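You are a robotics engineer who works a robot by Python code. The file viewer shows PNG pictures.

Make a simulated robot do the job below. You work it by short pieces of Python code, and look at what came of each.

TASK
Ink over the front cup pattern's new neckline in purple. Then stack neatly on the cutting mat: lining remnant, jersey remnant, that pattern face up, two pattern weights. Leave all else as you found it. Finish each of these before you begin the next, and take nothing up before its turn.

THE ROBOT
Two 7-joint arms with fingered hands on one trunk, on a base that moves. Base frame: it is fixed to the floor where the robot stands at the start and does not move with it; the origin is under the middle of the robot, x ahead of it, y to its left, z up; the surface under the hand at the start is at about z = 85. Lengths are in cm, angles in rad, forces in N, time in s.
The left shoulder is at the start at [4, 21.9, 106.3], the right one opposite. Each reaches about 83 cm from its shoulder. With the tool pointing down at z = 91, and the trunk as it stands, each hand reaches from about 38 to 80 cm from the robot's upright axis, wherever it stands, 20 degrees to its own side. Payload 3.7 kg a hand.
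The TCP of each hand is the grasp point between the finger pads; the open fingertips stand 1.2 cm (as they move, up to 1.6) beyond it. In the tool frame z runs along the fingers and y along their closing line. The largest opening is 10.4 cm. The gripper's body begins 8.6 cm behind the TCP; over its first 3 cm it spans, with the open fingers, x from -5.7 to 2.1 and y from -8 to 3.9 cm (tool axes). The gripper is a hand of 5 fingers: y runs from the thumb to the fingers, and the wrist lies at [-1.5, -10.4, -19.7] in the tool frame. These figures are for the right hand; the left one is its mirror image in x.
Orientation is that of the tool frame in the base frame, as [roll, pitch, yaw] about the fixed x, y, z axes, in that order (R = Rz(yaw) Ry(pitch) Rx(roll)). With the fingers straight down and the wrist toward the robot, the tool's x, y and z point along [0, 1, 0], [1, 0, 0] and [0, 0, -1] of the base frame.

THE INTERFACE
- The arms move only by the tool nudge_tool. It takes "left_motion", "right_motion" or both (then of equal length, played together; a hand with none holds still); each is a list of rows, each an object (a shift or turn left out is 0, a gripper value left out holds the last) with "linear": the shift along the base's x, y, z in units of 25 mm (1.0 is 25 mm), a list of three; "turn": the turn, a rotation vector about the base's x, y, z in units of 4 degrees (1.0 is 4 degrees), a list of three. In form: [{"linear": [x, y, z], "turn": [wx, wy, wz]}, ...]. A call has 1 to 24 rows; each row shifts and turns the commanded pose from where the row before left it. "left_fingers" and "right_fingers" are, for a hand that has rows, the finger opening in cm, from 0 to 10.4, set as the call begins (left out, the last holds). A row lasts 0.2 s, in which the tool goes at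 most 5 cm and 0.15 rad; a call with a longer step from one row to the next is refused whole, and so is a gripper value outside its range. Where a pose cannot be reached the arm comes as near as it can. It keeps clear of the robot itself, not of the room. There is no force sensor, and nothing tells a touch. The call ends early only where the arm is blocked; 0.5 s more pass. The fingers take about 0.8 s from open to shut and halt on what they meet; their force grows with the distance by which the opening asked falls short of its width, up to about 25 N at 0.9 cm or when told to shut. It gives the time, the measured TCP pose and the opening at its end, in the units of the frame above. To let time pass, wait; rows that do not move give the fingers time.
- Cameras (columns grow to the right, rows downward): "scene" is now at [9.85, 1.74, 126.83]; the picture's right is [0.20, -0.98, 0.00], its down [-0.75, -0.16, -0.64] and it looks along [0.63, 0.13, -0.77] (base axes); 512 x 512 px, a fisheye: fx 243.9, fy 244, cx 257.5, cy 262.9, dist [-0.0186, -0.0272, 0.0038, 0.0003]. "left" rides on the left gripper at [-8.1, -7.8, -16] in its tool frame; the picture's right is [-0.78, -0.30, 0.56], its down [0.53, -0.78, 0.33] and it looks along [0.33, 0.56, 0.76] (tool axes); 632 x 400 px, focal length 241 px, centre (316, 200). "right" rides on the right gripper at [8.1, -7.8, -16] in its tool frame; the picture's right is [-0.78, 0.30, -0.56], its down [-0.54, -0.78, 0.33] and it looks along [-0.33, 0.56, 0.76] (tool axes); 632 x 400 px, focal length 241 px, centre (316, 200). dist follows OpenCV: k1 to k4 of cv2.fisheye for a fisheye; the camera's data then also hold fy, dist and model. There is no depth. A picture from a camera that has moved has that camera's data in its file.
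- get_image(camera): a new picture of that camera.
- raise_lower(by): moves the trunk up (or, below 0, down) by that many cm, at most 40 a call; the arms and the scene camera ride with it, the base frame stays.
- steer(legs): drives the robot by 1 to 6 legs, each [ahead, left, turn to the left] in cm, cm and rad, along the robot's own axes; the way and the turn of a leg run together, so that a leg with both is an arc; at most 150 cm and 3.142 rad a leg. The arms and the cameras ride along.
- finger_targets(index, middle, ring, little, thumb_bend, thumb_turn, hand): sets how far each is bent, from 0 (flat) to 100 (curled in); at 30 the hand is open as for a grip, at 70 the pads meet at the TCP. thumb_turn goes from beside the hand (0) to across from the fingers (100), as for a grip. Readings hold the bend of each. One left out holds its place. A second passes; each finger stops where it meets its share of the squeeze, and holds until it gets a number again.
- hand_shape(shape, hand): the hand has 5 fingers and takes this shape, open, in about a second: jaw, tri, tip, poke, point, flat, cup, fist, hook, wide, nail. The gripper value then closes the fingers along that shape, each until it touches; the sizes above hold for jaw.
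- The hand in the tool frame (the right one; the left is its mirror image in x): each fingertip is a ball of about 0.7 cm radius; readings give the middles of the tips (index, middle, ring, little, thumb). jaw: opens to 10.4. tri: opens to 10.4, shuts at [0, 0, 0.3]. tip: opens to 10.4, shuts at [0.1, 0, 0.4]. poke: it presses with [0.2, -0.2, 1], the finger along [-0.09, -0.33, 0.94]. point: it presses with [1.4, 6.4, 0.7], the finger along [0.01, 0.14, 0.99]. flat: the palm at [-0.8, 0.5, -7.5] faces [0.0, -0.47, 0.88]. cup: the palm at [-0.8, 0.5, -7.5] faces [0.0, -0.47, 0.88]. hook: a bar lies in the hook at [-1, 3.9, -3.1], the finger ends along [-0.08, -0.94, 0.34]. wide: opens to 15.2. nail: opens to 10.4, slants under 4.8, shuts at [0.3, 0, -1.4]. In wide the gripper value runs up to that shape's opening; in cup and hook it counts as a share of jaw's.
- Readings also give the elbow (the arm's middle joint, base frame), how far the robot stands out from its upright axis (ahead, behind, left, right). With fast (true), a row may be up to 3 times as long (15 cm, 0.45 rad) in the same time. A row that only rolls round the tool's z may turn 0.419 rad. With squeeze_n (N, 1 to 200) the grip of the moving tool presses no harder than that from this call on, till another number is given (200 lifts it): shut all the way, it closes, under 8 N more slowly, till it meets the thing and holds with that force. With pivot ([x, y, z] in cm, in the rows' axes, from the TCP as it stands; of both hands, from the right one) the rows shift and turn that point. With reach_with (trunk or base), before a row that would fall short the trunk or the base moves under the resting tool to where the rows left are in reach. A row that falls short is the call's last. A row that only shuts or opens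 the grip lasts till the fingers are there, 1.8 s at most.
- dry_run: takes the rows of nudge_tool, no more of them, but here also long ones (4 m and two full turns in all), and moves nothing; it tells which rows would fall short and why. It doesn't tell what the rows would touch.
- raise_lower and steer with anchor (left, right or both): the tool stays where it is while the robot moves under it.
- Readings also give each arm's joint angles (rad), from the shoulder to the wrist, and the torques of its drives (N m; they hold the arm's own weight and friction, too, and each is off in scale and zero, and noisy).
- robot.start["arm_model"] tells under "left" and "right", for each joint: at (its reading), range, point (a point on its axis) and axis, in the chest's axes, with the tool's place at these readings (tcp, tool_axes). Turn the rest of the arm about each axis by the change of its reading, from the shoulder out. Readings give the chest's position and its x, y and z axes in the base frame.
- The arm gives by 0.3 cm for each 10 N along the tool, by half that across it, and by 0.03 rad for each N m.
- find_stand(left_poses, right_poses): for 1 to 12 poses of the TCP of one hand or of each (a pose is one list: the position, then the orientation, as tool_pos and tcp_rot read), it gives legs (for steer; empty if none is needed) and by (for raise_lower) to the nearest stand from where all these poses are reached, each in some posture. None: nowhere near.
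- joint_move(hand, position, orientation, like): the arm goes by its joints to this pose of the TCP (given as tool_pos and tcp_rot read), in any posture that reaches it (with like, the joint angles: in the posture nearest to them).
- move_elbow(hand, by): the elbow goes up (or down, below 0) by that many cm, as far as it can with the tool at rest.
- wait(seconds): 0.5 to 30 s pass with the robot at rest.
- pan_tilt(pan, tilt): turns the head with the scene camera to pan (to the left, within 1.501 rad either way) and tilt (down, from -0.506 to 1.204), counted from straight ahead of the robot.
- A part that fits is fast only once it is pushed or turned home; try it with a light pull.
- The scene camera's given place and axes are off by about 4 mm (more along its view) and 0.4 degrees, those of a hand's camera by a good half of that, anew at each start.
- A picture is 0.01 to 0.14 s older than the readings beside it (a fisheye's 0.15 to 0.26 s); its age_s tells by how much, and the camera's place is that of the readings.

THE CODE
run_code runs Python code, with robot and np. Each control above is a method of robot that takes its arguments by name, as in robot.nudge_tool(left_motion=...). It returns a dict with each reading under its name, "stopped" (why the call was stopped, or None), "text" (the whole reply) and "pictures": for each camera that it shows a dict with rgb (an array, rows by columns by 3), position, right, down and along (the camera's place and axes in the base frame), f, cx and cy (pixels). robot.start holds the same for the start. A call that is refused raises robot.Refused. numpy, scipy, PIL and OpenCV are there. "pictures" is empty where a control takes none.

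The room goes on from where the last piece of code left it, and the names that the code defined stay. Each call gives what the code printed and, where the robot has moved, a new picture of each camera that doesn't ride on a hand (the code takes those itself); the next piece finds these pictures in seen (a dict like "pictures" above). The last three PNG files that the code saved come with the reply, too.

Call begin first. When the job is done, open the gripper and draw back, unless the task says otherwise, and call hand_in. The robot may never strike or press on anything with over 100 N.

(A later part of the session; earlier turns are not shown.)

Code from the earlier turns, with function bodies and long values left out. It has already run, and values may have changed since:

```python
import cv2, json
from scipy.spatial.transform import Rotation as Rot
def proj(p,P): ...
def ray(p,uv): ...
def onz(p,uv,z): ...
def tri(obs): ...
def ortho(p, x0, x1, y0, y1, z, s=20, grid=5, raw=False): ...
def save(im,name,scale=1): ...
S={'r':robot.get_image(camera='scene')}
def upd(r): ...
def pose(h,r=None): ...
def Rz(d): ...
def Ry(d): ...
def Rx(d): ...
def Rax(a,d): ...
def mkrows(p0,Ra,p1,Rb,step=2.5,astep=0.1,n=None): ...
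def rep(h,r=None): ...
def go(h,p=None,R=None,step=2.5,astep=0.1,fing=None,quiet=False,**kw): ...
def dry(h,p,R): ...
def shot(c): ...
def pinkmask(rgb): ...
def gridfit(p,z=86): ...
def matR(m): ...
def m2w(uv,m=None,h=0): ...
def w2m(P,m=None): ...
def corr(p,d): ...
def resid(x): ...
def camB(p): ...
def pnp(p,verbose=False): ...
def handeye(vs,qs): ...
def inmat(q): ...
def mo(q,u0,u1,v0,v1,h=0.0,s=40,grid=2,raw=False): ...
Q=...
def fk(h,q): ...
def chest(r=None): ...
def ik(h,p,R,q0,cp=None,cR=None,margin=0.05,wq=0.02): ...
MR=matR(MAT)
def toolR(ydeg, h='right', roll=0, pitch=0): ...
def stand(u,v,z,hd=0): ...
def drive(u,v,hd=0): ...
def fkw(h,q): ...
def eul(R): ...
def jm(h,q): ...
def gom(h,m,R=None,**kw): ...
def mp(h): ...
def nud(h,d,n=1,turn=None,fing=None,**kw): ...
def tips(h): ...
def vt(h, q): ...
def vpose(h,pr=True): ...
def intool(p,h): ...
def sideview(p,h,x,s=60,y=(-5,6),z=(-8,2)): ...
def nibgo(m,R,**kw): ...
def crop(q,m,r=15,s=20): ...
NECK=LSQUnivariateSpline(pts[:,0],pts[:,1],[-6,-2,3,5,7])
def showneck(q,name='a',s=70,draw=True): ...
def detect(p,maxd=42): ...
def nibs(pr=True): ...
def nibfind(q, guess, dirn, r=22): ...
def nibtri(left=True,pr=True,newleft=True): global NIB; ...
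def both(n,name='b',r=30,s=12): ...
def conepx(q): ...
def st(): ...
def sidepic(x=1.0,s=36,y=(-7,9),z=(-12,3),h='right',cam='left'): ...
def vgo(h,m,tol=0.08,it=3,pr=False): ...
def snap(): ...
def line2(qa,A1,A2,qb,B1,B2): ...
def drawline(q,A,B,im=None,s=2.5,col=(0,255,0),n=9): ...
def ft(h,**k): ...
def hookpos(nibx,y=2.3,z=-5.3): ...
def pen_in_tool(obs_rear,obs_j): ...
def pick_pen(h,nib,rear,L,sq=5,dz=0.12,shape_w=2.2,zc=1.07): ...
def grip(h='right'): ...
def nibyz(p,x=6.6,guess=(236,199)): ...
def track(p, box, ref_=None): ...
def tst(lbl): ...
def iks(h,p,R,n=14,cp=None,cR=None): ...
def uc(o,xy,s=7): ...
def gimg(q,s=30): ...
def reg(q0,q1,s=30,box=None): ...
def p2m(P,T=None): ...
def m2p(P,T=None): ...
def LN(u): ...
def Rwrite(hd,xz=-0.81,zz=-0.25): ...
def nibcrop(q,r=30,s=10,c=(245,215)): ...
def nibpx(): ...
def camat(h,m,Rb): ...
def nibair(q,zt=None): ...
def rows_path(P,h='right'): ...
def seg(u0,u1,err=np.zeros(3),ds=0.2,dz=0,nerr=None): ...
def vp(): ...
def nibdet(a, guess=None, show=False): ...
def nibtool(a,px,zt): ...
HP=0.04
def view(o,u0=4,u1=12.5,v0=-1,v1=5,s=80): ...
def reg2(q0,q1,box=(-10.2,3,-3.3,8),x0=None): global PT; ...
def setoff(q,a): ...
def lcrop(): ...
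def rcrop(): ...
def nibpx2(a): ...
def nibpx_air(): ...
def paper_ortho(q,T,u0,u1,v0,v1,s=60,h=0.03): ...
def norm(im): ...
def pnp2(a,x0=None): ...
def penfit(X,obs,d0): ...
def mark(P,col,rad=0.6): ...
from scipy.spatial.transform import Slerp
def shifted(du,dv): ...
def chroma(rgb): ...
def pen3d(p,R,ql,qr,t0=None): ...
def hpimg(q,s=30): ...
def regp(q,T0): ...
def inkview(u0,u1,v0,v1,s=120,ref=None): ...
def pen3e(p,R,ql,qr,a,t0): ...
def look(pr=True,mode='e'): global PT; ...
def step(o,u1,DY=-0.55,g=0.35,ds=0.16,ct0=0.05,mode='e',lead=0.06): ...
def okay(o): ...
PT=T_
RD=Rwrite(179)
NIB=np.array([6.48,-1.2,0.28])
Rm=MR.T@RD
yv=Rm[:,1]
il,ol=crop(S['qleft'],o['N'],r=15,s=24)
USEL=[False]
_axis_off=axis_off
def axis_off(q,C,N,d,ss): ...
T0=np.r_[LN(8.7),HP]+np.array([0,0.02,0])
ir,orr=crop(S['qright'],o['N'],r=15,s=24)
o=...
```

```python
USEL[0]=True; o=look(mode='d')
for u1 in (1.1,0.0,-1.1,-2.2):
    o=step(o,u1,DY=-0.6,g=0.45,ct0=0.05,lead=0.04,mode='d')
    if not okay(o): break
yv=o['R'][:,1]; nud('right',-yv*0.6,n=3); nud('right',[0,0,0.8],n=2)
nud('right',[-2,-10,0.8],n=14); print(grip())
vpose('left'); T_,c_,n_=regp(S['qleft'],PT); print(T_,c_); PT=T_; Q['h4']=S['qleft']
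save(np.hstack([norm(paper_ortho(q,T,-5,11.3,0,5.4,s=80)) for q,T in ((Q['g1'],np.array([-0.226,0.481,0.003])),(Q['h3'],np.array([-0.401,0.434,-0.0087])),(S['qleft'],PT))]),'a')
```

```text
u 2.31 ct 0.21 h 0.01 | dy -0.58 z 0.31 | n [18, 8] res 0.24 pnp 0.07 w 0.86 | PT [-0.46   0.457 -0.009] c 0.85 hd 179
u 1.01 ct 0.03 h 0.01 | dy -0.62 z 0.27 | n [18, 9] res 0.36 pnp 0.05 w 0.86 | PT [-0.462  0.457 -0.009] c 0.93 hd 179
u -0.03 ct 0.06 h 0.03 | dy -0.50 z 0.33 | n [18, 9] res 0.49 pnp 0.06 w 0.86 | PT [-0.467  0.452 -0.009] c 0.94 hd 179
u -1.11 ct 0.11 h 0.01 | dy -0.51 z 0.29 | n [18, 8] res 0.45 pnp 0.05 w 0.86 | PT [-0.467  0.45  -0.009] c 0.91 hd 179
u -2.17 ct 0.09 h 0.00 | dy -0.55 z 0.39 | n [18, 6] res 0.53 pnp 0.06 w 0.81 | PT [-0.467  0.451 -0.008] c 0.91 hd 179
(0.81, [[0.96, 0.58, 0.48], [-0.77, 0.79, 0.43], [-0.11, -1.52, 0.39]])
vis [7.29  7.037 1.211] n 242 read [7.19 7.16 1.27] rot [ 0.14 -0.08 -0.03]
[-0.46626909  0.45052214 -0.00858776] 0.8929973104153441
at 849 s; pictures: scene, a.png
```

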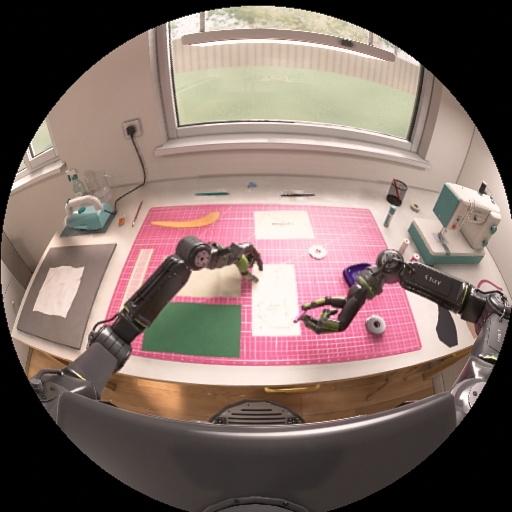

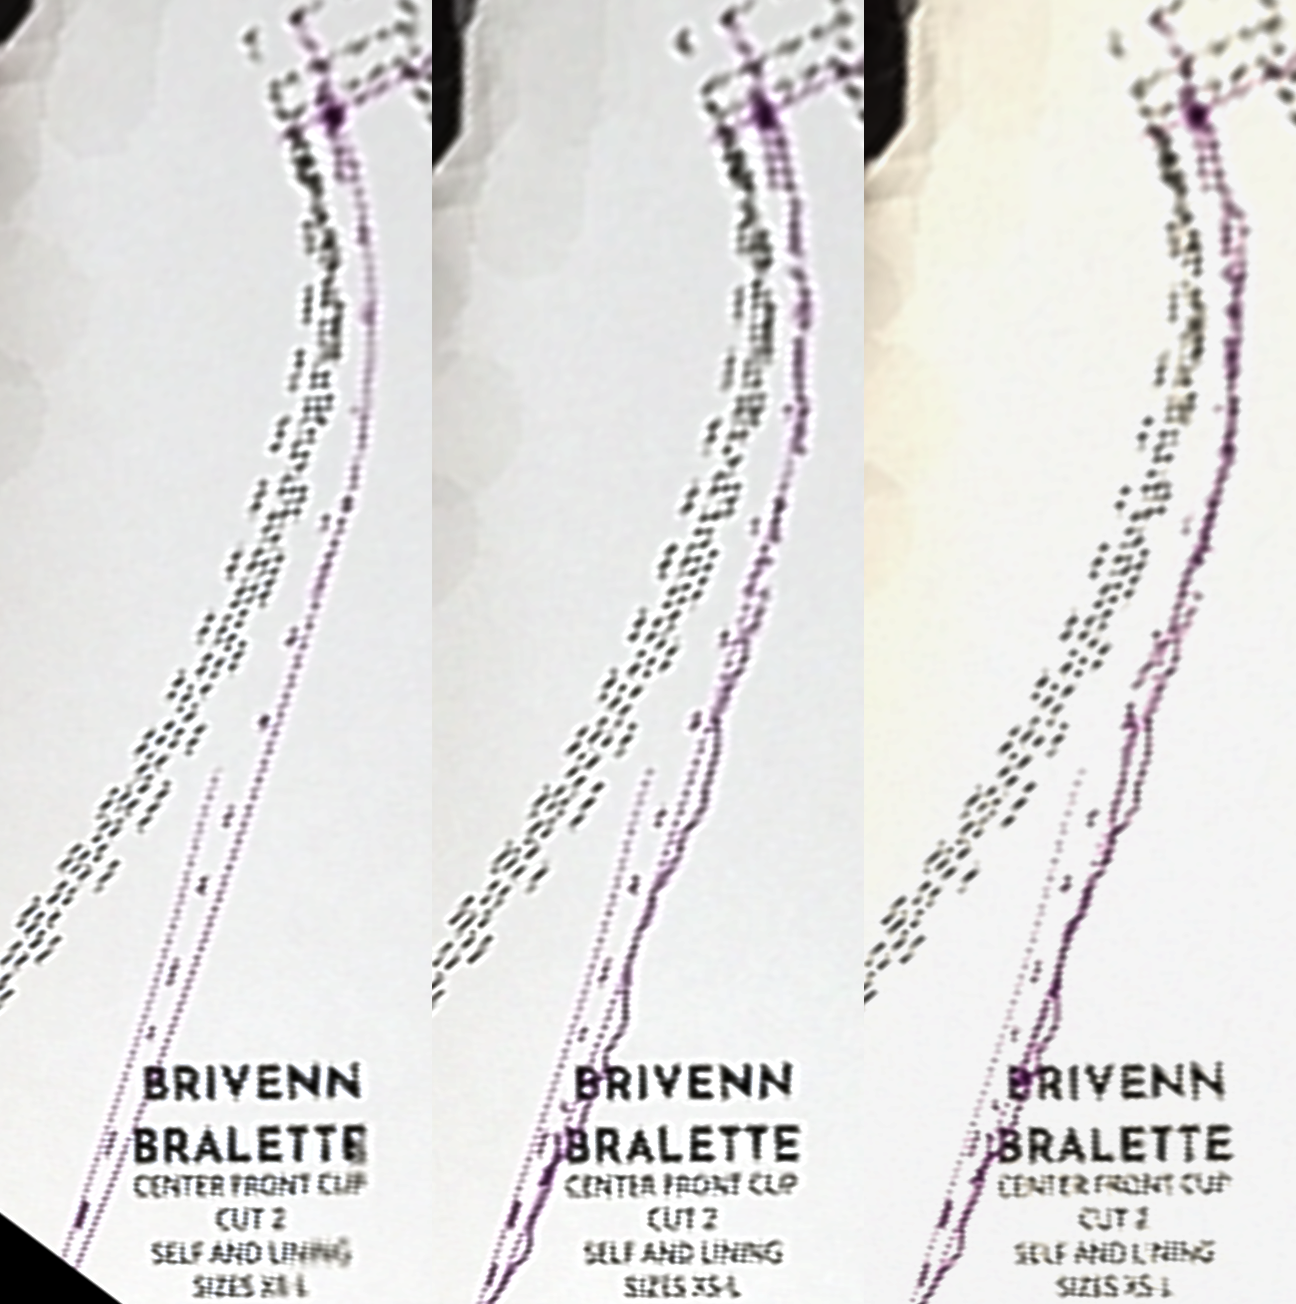

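```python
nud('left',[0,0,0.8],n=3); nud('left',[0,0,3],n=3)
gom('left',[5,17,5],toolR(-60,'left'),step=1.5,quiet=True); rep('left')
p0,R0_=pose('right'); RF=toolR(-90+6); sl=Slerp([0,1],Rot.from_matrix([R0_,RF])); q0=np.array(S['r']['right_joint angles']); print(q0,np.degrees(Rot.from_matrix(RF@R0_.T).magnitude()))
n0=w2m(p0+R0_@NIB); n1=np.array([9.6,-13.2,1.6])
for t in np.linspace(0,1,7):
    Rt=sl(t).as_matrix(); n=n0+(n1-n0)*t; pw=m2w(n)-Rt@NIB
    q0,e,pts=ik('right',pw,Rt,q0,wq=0.01)
    print(round(t,2),np.round(q0,2),round(e,2),'elb',np.round(w2m(pts[3])),'tcp',np.round(w2m(pw),1),'cam',np.round(w2m(pw+Rt@[8.1,-7.8,-16])),'knuckle',np.round(w2m(pw+Rt@[2.4,3.9,-7]),1),'rear',np.round(w2m(pw+Rt@[-9.4,0.6,0.2]),1))
p,R=vp(); vpose('left'); save(S['qleft']['rgb'],'a',2); print(grip())
```

```text
left [63.96, 31.21, 90.49] [-3.136, -0.002, 0.309] w 2.76 q [0.819, 0.604, -0.843, 1.728, 1.148, -1.23, -0.258] elb [45.53, 64.6, 103.08] stop None
[ 1.061  1.068 -1.478  1.819 -0.82   1.133 -0.401] 100.73276707123183
0.0 [ 1.06  1.06 -1.48  1.81 -0.82  1.14 -0.4 ] 0.0 elb [-25. -41.  27.] tcp [-8.4 -4.3  6.4] cam [ -0. -22.   8.] knuckle [-11.7 -11.6   4.2] rear [-13.7  -1.2  13.6]
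0.17 [ 1.21  0.97 -1.53  1.76 -1.02  1.29 -0.34] 0.0 elb [-21. -40.  28.] tcp [-6.9 -5.4  5.5] cam [  4. -21.  12.] knuckle [ -8.6 -13.6   4.7] rear [-13.4  -2.   11.4]
0.33 [ 1.32  0.87 -1.6   1.71 -1.2   1.43 -0.32] 0.0 elb [-19. -37.  30.] tcp [-5.3 -6.9  4.6] cam [  7. -18.  15.] knuckle [ -5.5 -15.2   5.4] rear [-12.9  -3.7   9.1]
0.5 [ 1.4   0.77 -1.67  1.68 -1.37  1.55 -0.34] 0.0 elb [-16. -35.  31.] tcp [-3.4 -8.7  3.7] cam [  9. -16.  17.] knuckle [ -2.4 -16.6   6.2] rear [-12.   -6.1   6.8]
0.67 [ 1.47  0.67 -1.76  1.67 -1.55  1.63 -0.38] 0.0 elb [-14. -33.  32.] tcp [ -1.4 -10.7   2.9] cam [ 10. -12.  18.] knuckle [  0.6 -17.6   7.1] rear [-10.6  -9.2   4.6]
0.83 [ 1.51  0.59 -1.86  1.66 -1.74  1.69 -0.42] 0.0 elb [-13. -31.  33.] tcp [  0.8 -12.8   2.3] cam [11. -9. 19.] knuckle [  3.4 -18.3   8.1] rear [ -8.6 -12.8   2.9]
1.0 [ 1.55  0.52 -1.98  1.66 -1.94  1.73 -0.46] 0.0 elb [-12. -29.  34.] tcp [  3.3 -15.1   1.9] cam [11. -6. 18.] knuckle [  6.1 -18.7   8.9] rear [ -6.  -16.7   1.7]
vis [ 4.794 16.935  5.015] n 114 read [ 4.84 17.09  5.05] rot [-0.11 -0.05 -0.05]
(0.81, [[0.96, 0.58, 0.48], [-0.77, 0.79, 0.43], [-0.11, -1.52, 0.39]])
at 853 s; pictures: scene, a.png
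```

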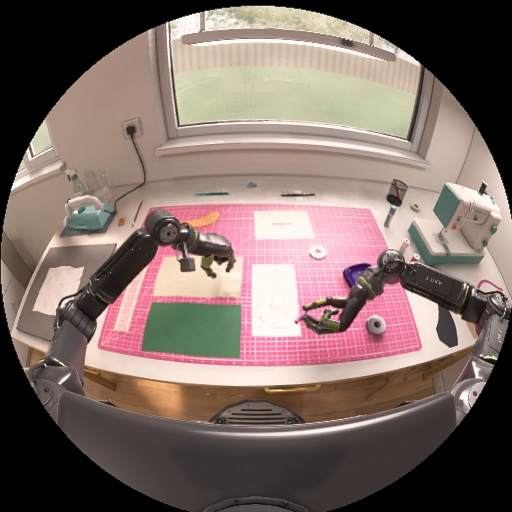

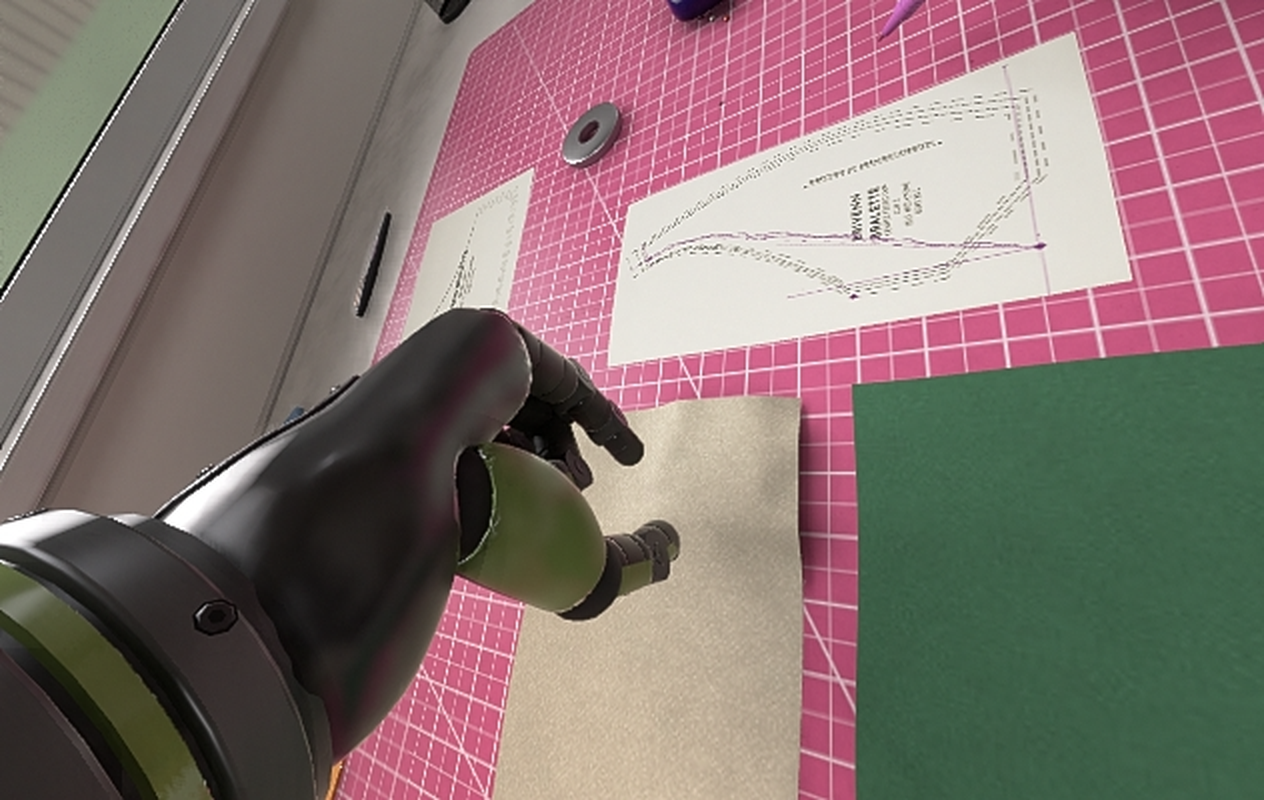

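```python
RF=toolR(-97); sl=Slerp([0,1],Rot.from_matrix([R0_,RF])); n1=np.array([9.6,-12.8,1.7]); ims=[]
for t in (0.25,0.5,0.75,1.0):
    r=nibgo(n0+(n1-n0)*t+np.array([0,0,0.4*np.sin(np.pi*t)]),sl(t).as_matrix(),step=0.7,astep=0.04,quiet=True); rep('right'); ims.append(rcrop()); print(grip())
    if r['stopped'] or S['r']['right_grip_width']<0.4: break
save(np.hstack(ims),'b',1.2)
p,R=vpose('right'); vpose('left'); save(S['qright']['rgb'],'a',2)
save(np.hstack([mo(S['q'+h],-9,12,-20,-8,p[2]-0.3,s=45,grid=1) for h in ('left','right')]),'c')
```

```text
right [48.68, 11.03, 91.1] [-2.324, 0.671, -0.762] w 0.81 q [1.297, 0.925, -1.585, 1.751, -1.075, 1.347, -0.251] elb [28.07, -18.34, 114.91] stop None
(0.81, [[0.96, 0.58, 0.48], [-0.77, 0.79, 0.43], [-0.11, -1.52, 0.39]])
right [50.94, 8.79, 89.79] [-2.589, 0.413, -0.659] w 0.83 q [1.426, 0.744, -1.676, 1.667, -1.312, 1.553, -0.227] elb [33.28, -15.05, 116.8] stop None
(0.83, [[0.96, 0.58, 0.48], [-0.77, 0.79, 0.43], [-0.11, -1.52, 0.39]])
right [53.31, 5.24, 88.4] [-2.845, 0.179, -0.523] w 0.83 q [1.503, 0.597, -1.798, 1.616, -1.552, 1.688, -0.25] elb [36.98, -11.95, 118.36] stop None
(0.83, [[0.96, 0.58, 0.48], [-0.77, 0.79, 0.43], [-0.11, -1.52, 0.39]])
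right [56.0, 2.0, 87.37] [3.141, -0.004, -0.334] w 0.83 q [1.538, 0.442, -1.955, 1.557, -1.791, 1.791, -0.288] elb [39.73, -8.05, 118.77] stop None
(0.83, [[0.96, 0.58, 0.48], [-0.77, 0.79, 0.43], [-0.11, -1.52, 0.39]])
vis [  2.927 -13.274   2.038] n 280 read [  3.03 -13.13   1.94] rot [0.   0.07 0.06]
vis [ 4.801 16.977  5.005] n 115 read [ 4.85 17.14  5.04] rot [-0.05 -0.04 -0.  ]
at 865 s; pictures: scene, b.png, a.png, c.png
```

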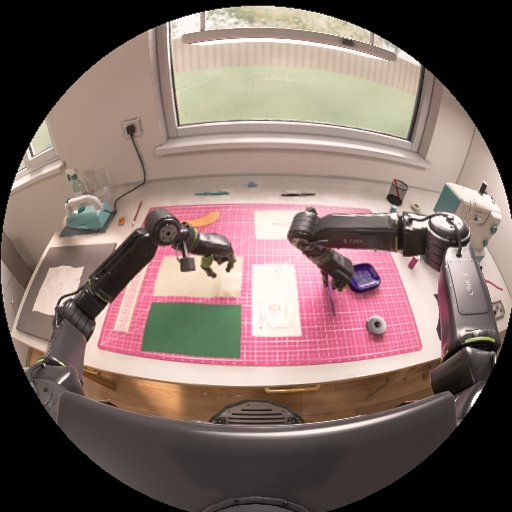

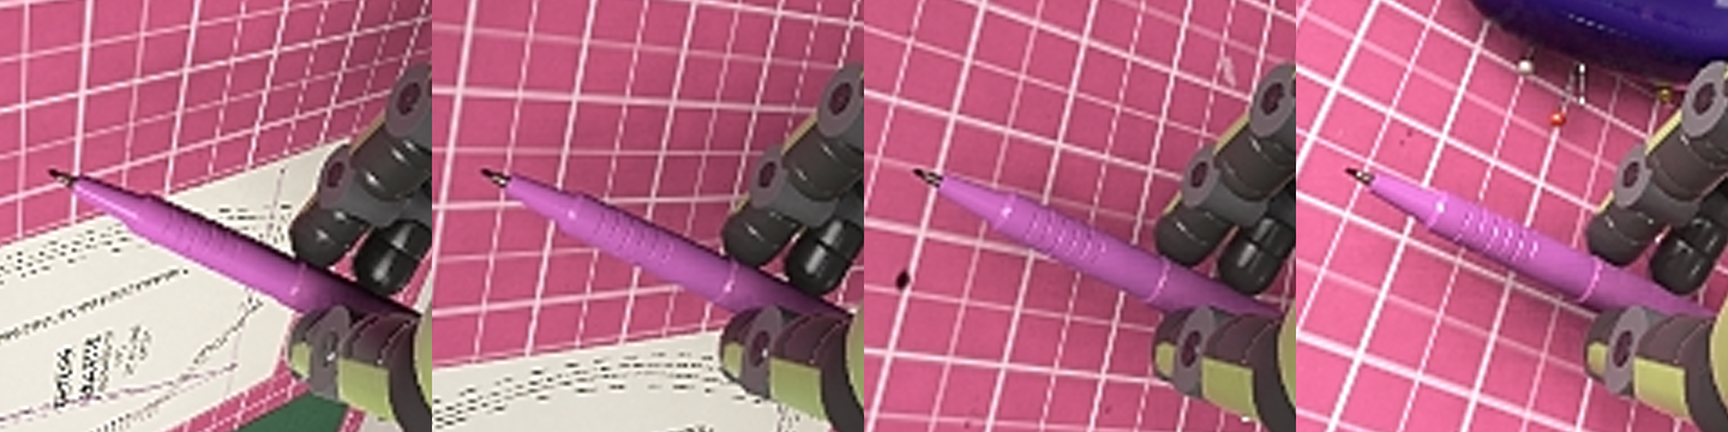

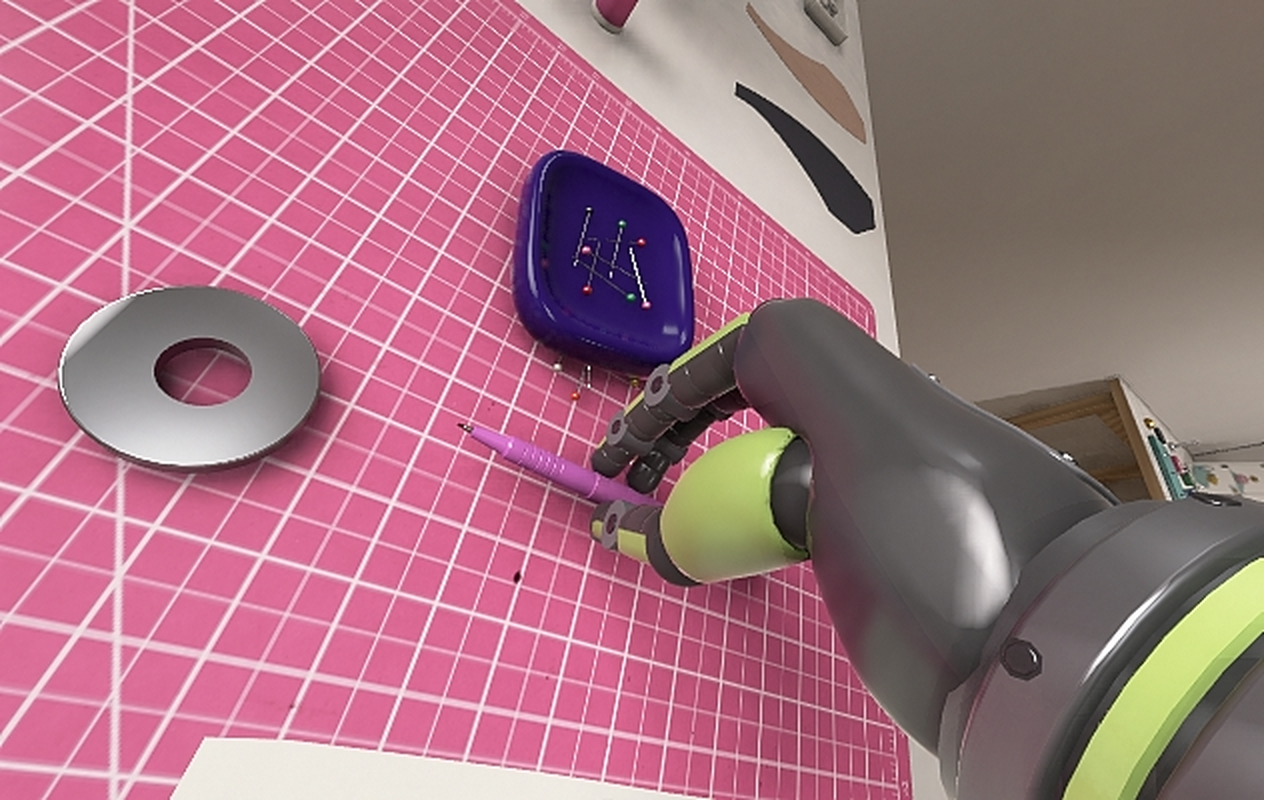

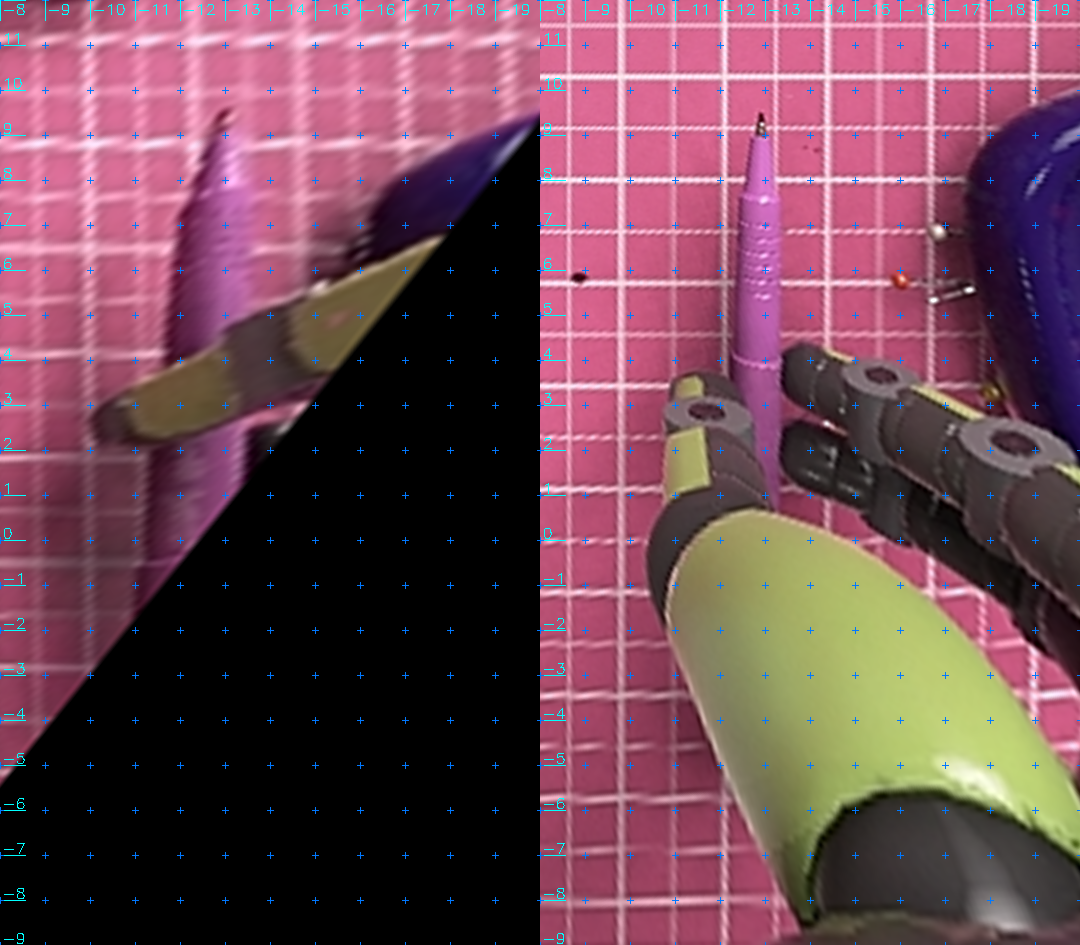

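```python
nud('right',[0.1,-0.15,-0.6],n=3); p,R=vpose('right')
nud('right',[0,0,1.1-p[2]],n=2); p,R=vpose('right')
ft('right',index=62,middle=62,thumb_bend=62)
upd(robot.wait(seconds=1.5)); print(grip()); ims=[rcrop()]
nud('right',[0,0,1.5],n=4); nud('right',[0,0,4],n=3); upd(robot.wait(seconds=1)); 
p,R=vpose('right'); save(S['qright']['rgb'],'a',2); save(mo(S['qright'],-9,12,-20,-8,0.53,s=45,grid=1),'c')
```

```text
vis [  3.029 -13.479   1.384] n 263 read [  3.04 -13.39   1.37] rot [-0.03  0.07  0.  ]
vis [  3.007 -13.483   1.162] n 254 read [  3.07 -13.33   1.21] rot [-0.01  0.03  0.06]
{'index': 62, 'middle': 62, 'thumb_bend': 62} 1.76 [66.0, 65.0, 100.0, 100.0, 64.0, 100.0] [[0.83, 1.19, 0.44], [-0.86, 1.4, 0.39], [-2.45, -0.67, -6.34], [-3.61, -0.86, -6.71], [-0.11, -1.95, 0.34]]
(2.15, [[0.68, 1.64, 0.36], [-1.11, 1.65, 0.35], [-0.05, -1.77, 0.25]])
vis [  3.041 -13.457   6.651] n 348 read [  3.1  -13.26   6.63] rot [0.14 0.01 0.07]
at 872 s; pictures: scene, a.png, c.png
```

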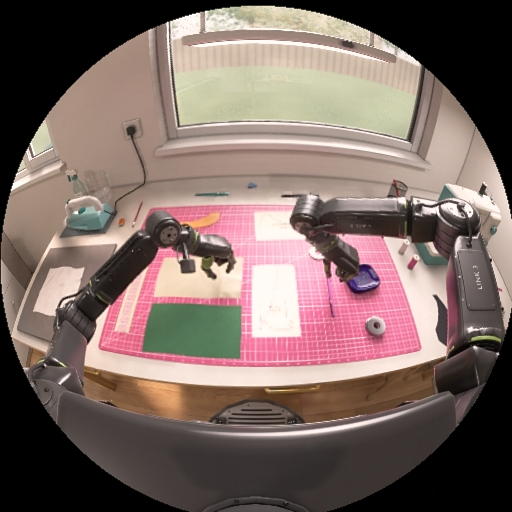

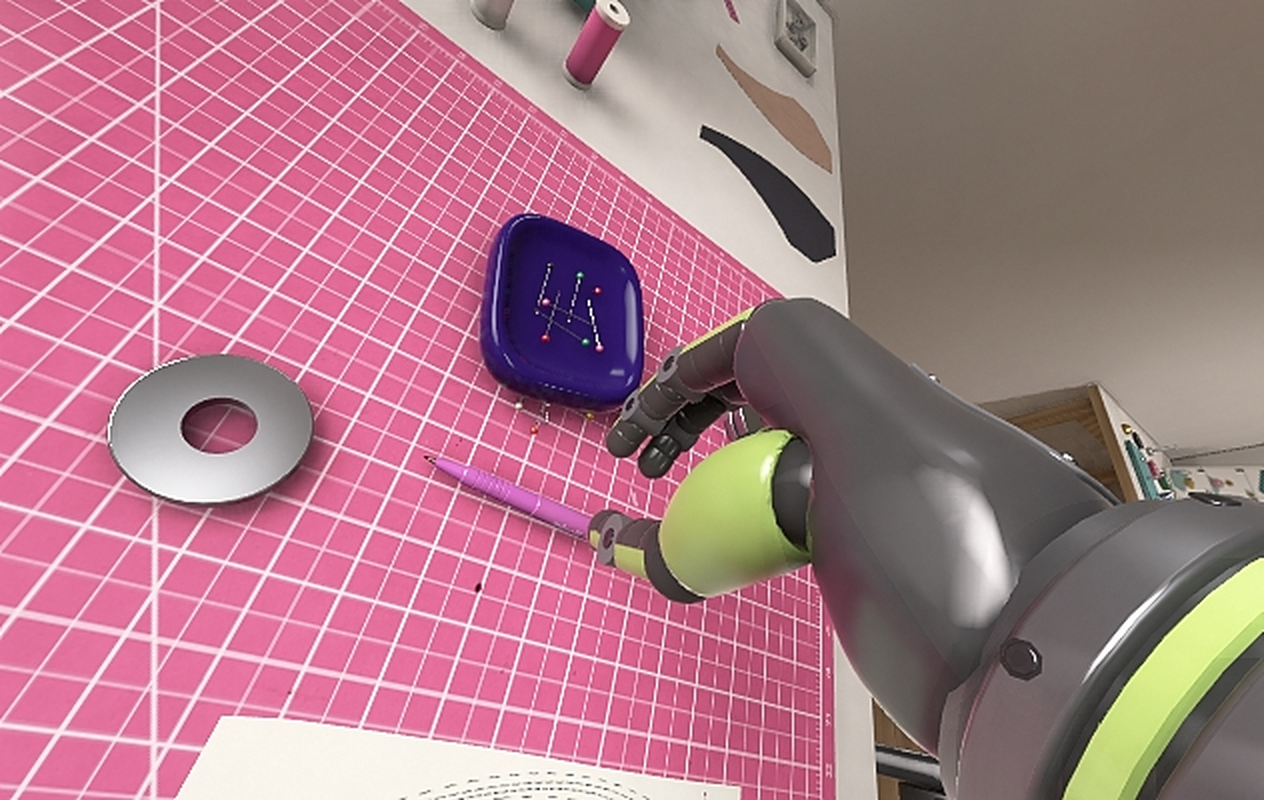

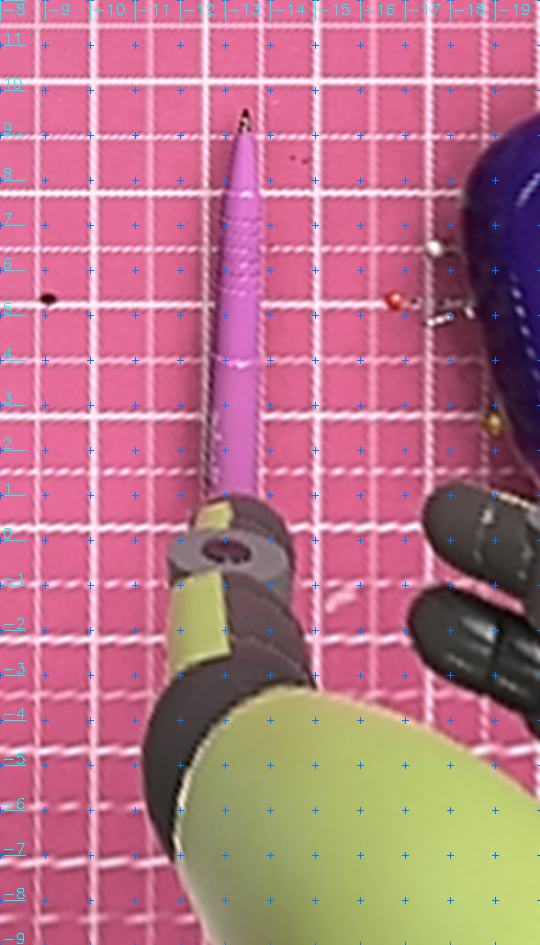

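```python
nud('right',[-4,-3,10],n=5)
qc=np.array(S['r']['right_joint angles'])
qq,e,pts=ik('right',m2w([-2,-18,18]),toolR(10),np.array([1.0,0.6,-1.1,1.9,0.8,-1.3,0.6])); print(np.round(qc,2),np.round(qq,2),e)
for t in np.linspace(0,1,7):
    pw,Rw,pts=fkw('right',qc+(qq-qc)*t); print(np.round(w2m(pw),1),np.round(w2m(pw+Rw@[8.1,-7.8,-16]),1),np.round(w2m(pts[3]),0))
gom('left',[3.3,12.9,4.5],toolR(12,'left'),step=2,quiet=True); vpose('left'); Q['i2']=S['qleft']
gom('left',[-3.6,12.4,4.0],toolR(12,'left'),step=2,quiet=True); vpose('left'); Q['i1']=S['qleft']; rep('left')
T1,c1,_=regp(Q['i1'],PT); T2,c2,_=regp(Q['i2'],PT); print(T1,c1,T2,c2); PT=(T1+T2)/2
def withline(im,u1,v1,s):
    im=im.copy()
    for u in np.arange(-8.67,9.9,0.25):
        for off in (-0.2,0.2): cv2.circle(im,(int(round((v1-float(NECK(u))-off*1.05)*s)),int(round((u1-u)*s))),1,(0,170,0),-1)
    return im
s=95
save(np.hstack([norm(paper_ortho(Q['b'],np.zeros(3),0,11.5,0,3.8,s=s)),withline(norm(paper_ortho(Q['i2'],T2,0,11.5,0,3.8,s=s)),11.5,3.8,s),norm(paper_ortho(Q['c1'],np.zeros(3),-10,1.5,1.8,6.6,s=s)),withline(norm(paper_ortho(Q['i1'],T1,-10,1.5,1.8,6.6,s=s)),1.5,6.6,s)]),'a')
save(Q['i1']['rgb'],'b',2)
```

```text
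[ 2.02  0.58 -2.1   1.85 -1.46  1.84 -0.3 ] [ 1.    1.22 -0.81  2.29  1.1  -1.41  0.8 ] 0.00023228387556607855
[ -1.  -16.6  16.8] [ 8.  -9.9 32.8] [-15. -30.  46.]
[-6.8  0.5 15.3] [ 4.5 -8.7 28.3] [-15. -33.  41.]
[-6.1 10.8 25.8] [-0.2 -7.8 26.1] [-16. -36.  37.]
[ 1.7  9.2 35.3] [-5.1 -7.  26.7] [-19. -38.  34.]
[ 9.1 -0.2 34.8] [-8.5 -7.  29.8] [-22. -40.  31.]
[  8.4 -10.3  26.3] [-9.9 -8.7 33. ] [-25. -42.  30.]
[ -2. -18.  18.] [-11.1 -11.4  34. ] [-29. -44.  29.]
vis [ 2.885 12.613  4.363] n 167 read [ 2.96 12.62  4.48] rot [-0.06  0.   -0.15]
vis [-3.683 12.548  3.93 ] n 125 read [-3.64 12.58  3.9 ] rot [ 0.   -0.07  0.07]
left [54.74, 28.53, 89.33] [3.14, 0.002, 1.573] w 2.76 q [0.599, 0.281, -0.995, 2.124, 0.056, -1.965, 1.192] elb [41.37, 55.83, 95.29] stop None
[-0.45637571  0.46231313 -0.00882375] 0.9763160087582101 [-0.45672122  0.46080359 -0.00906481] 0.9900668903171803
at 878 s; pictures: scene, a.png, b.png
```

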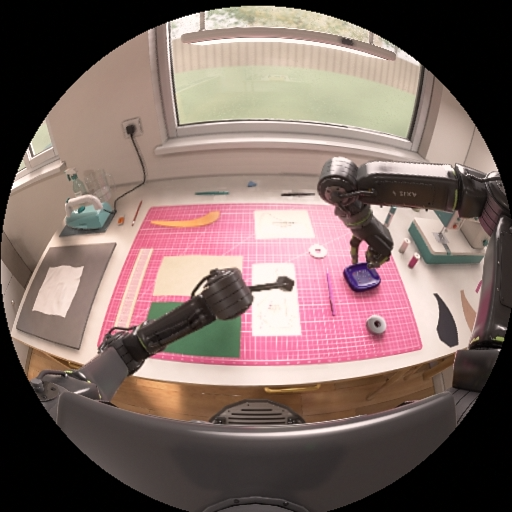

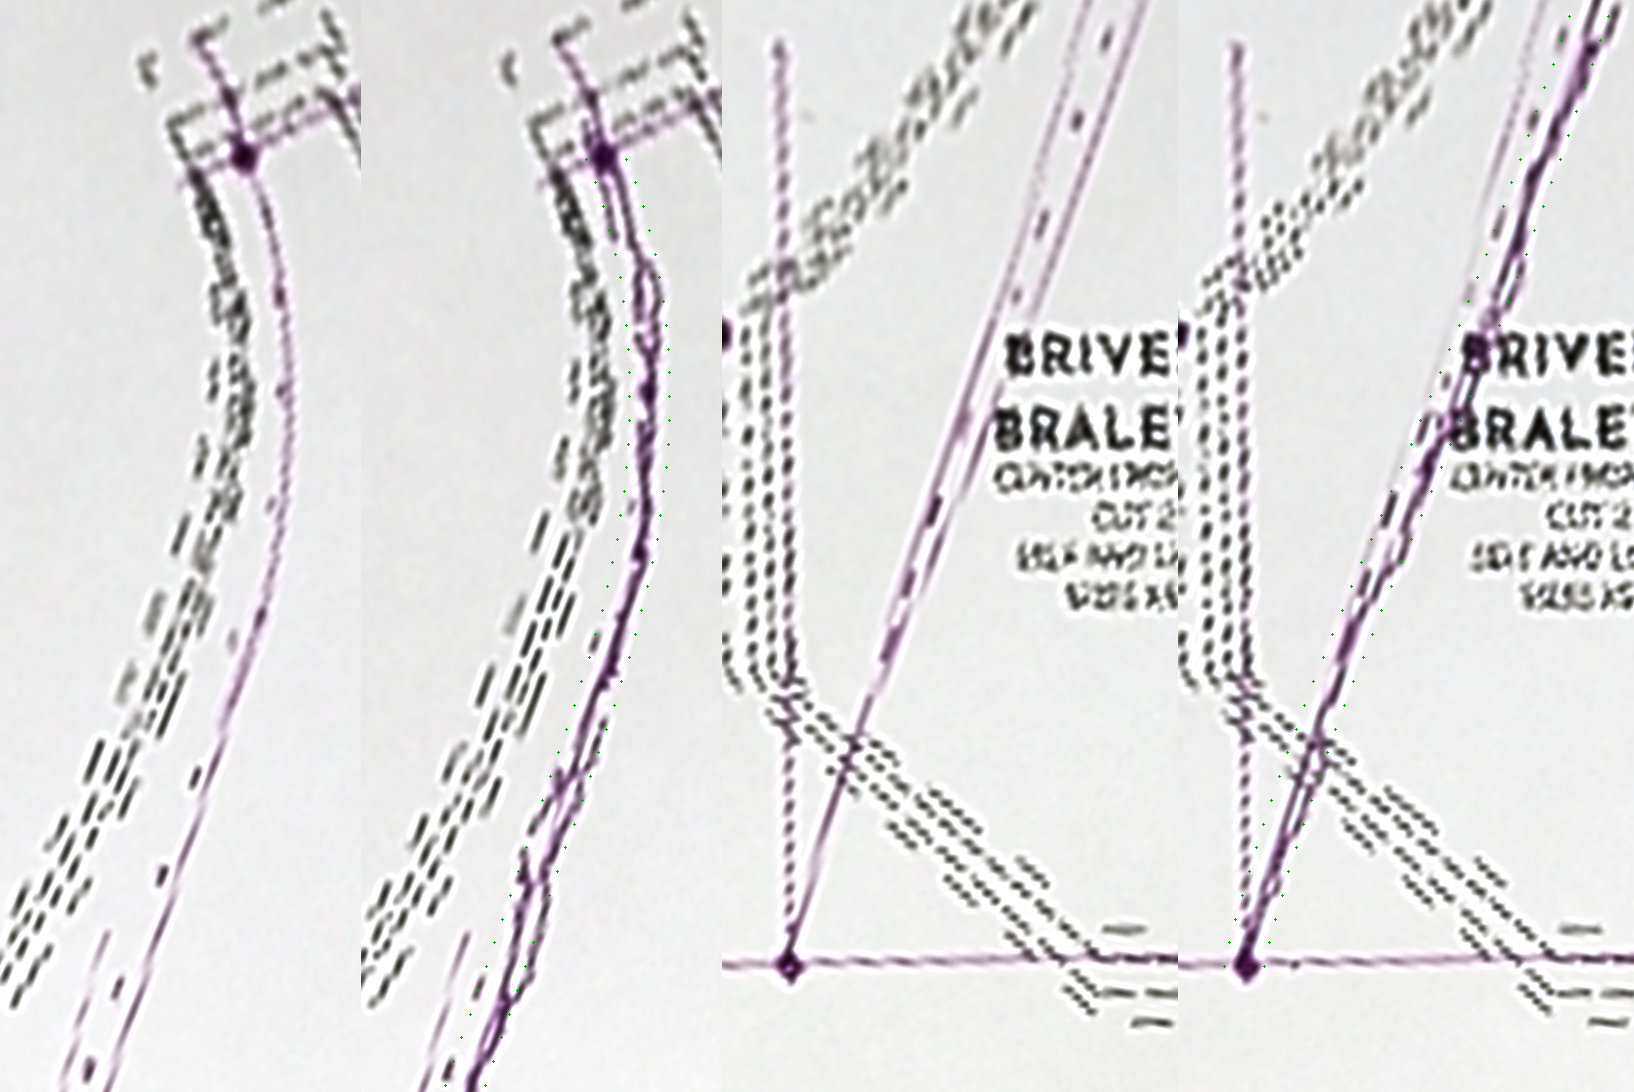

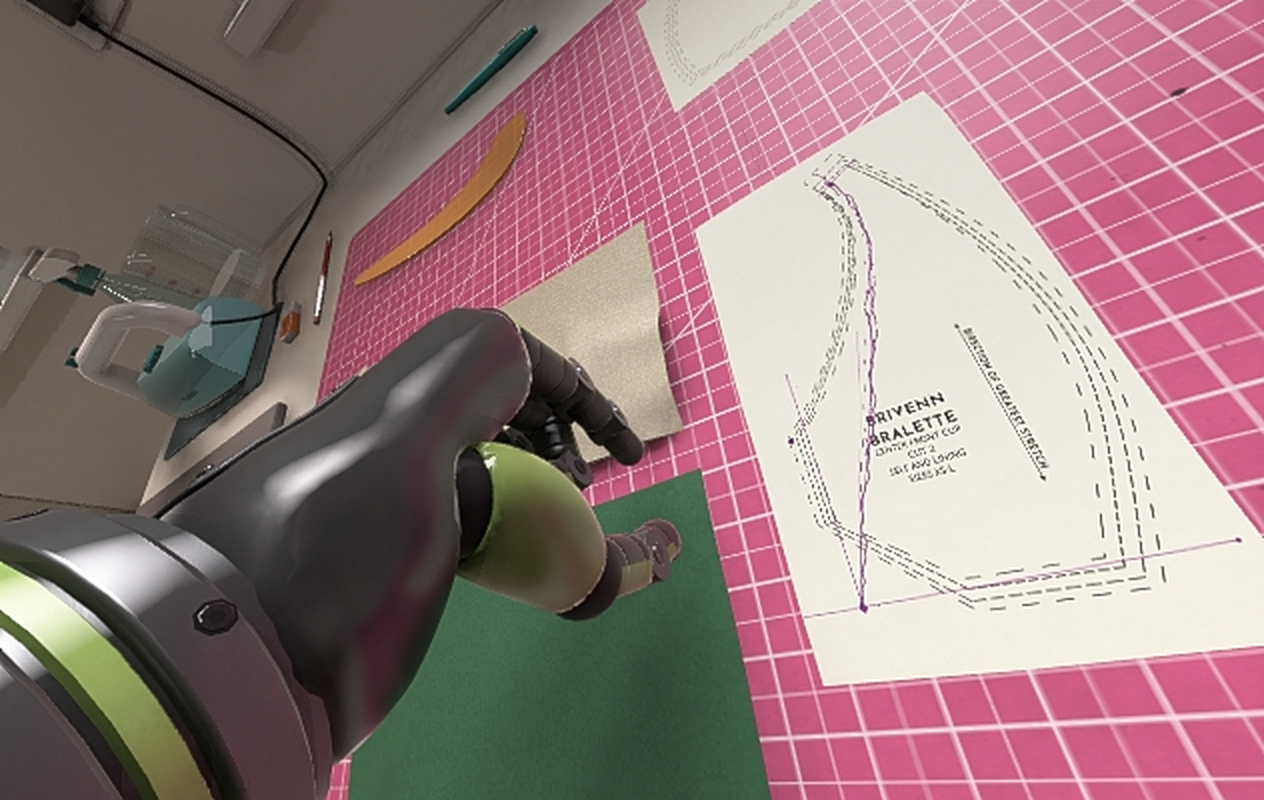

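```python
gom('left',[-2,30,15],toolR(-20,'left'),step=2.5,quiet=True); rep('left')
gom('right',[-1,-17,17],toolR(-97),quiet=True)
for t in (0.35,0.7,1.0): jm('right',qc+(qq-qc)*t)
gom('right',[0,-8,16],toolR(15),step=2.5,quiet=True)
gom('left',[-2,22,16],toolR(-15,'left'),step=2.5,quiet=True)
drive(-46,23); print(w2m(chest()[0]))
upd(robot.hand_shape(shape='tri',hand='right')); upd(robot.hand_shape(shape='tri',hand='left'))
gom('right',[6,8,8],toolR(15),step=2.5,fing=3,squeeze_n=200,quiet=True); rep('right')
gom('left',[6,41,8],toolR(-15,'left'),step=2.5,fing=3,squeeze_n=200,quiet=True); rep('left')
vpose('left'); vpose('right'); save(S['qleft']['rgb'],'a',2); save(S['qright']['rgb'],'b',2)
```

```text
left [59.91, 45.55, 100.44] [-3.141, -0.002, 1.017] w 2.76 q [0.616, 0.935, -0.407, 2.265, 0.99, -1.559, 0.496] elb [39.49, 74.63, 105.43] stop None
right [52.26, 27.76, 112.55] [-1.788, 1.013, -0.73] w 2.15 q [1.613, 0.808, -1.587, 2.018, -0.62, 0.723, 0.133] elb [32.28, -16.31, 121.26] stop None
right [64.54, 11.32, 119.09] [2.181, 0.685, 2.05] w 2.15 q [1.379, 1.047, -1.276, 2.169, 0.279, -0.428, 0.559] elb [24.97, -20.17, 117.63] stop None
right [49.74, -1.68, 103.61] [3.14, 0.002, 1.533] w 2.15 q [0.983, 1.227, -0.792, 2.302, 1.1, -1.408, 0.806] elb [17.98, -21.53, 115.14] stop None
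stop None at [-45.5  22.9   0. ] 0.9377914889815377 [15.58, 47.26, 120.58]
[-45.79907957  22.88794582  35.15358172]
right [63.07, 22.45, 93.33] [-3.141, 0.003, 1.632] w 3.31 q [0.949, 0.74, -1.016, 1.909, 0.744, -1.319, 0.74] elb [31.3, 1.02, 107.24] stop None
left [69.76, 54.54, 93.47] [3.139, -0.001, 1.098] w 2.93 q [0.716, 0.665, -0.663, 1.902, 0.691, -1.424, 0.485] elb [44.94, 82.64, 102.12] stop None
vis [ 5.753 41.005  7.954] n 103 read [ 5.73 41.11  8.03] rot [ 0.04  0.11 -0.02]
vis [5.72  8.315 7.862] n 130 read [5.74 8.32 7.9 ] rot [-0.06 -0.04  0.05]
at 898 s; pictures: scene, a.png, b.png
```

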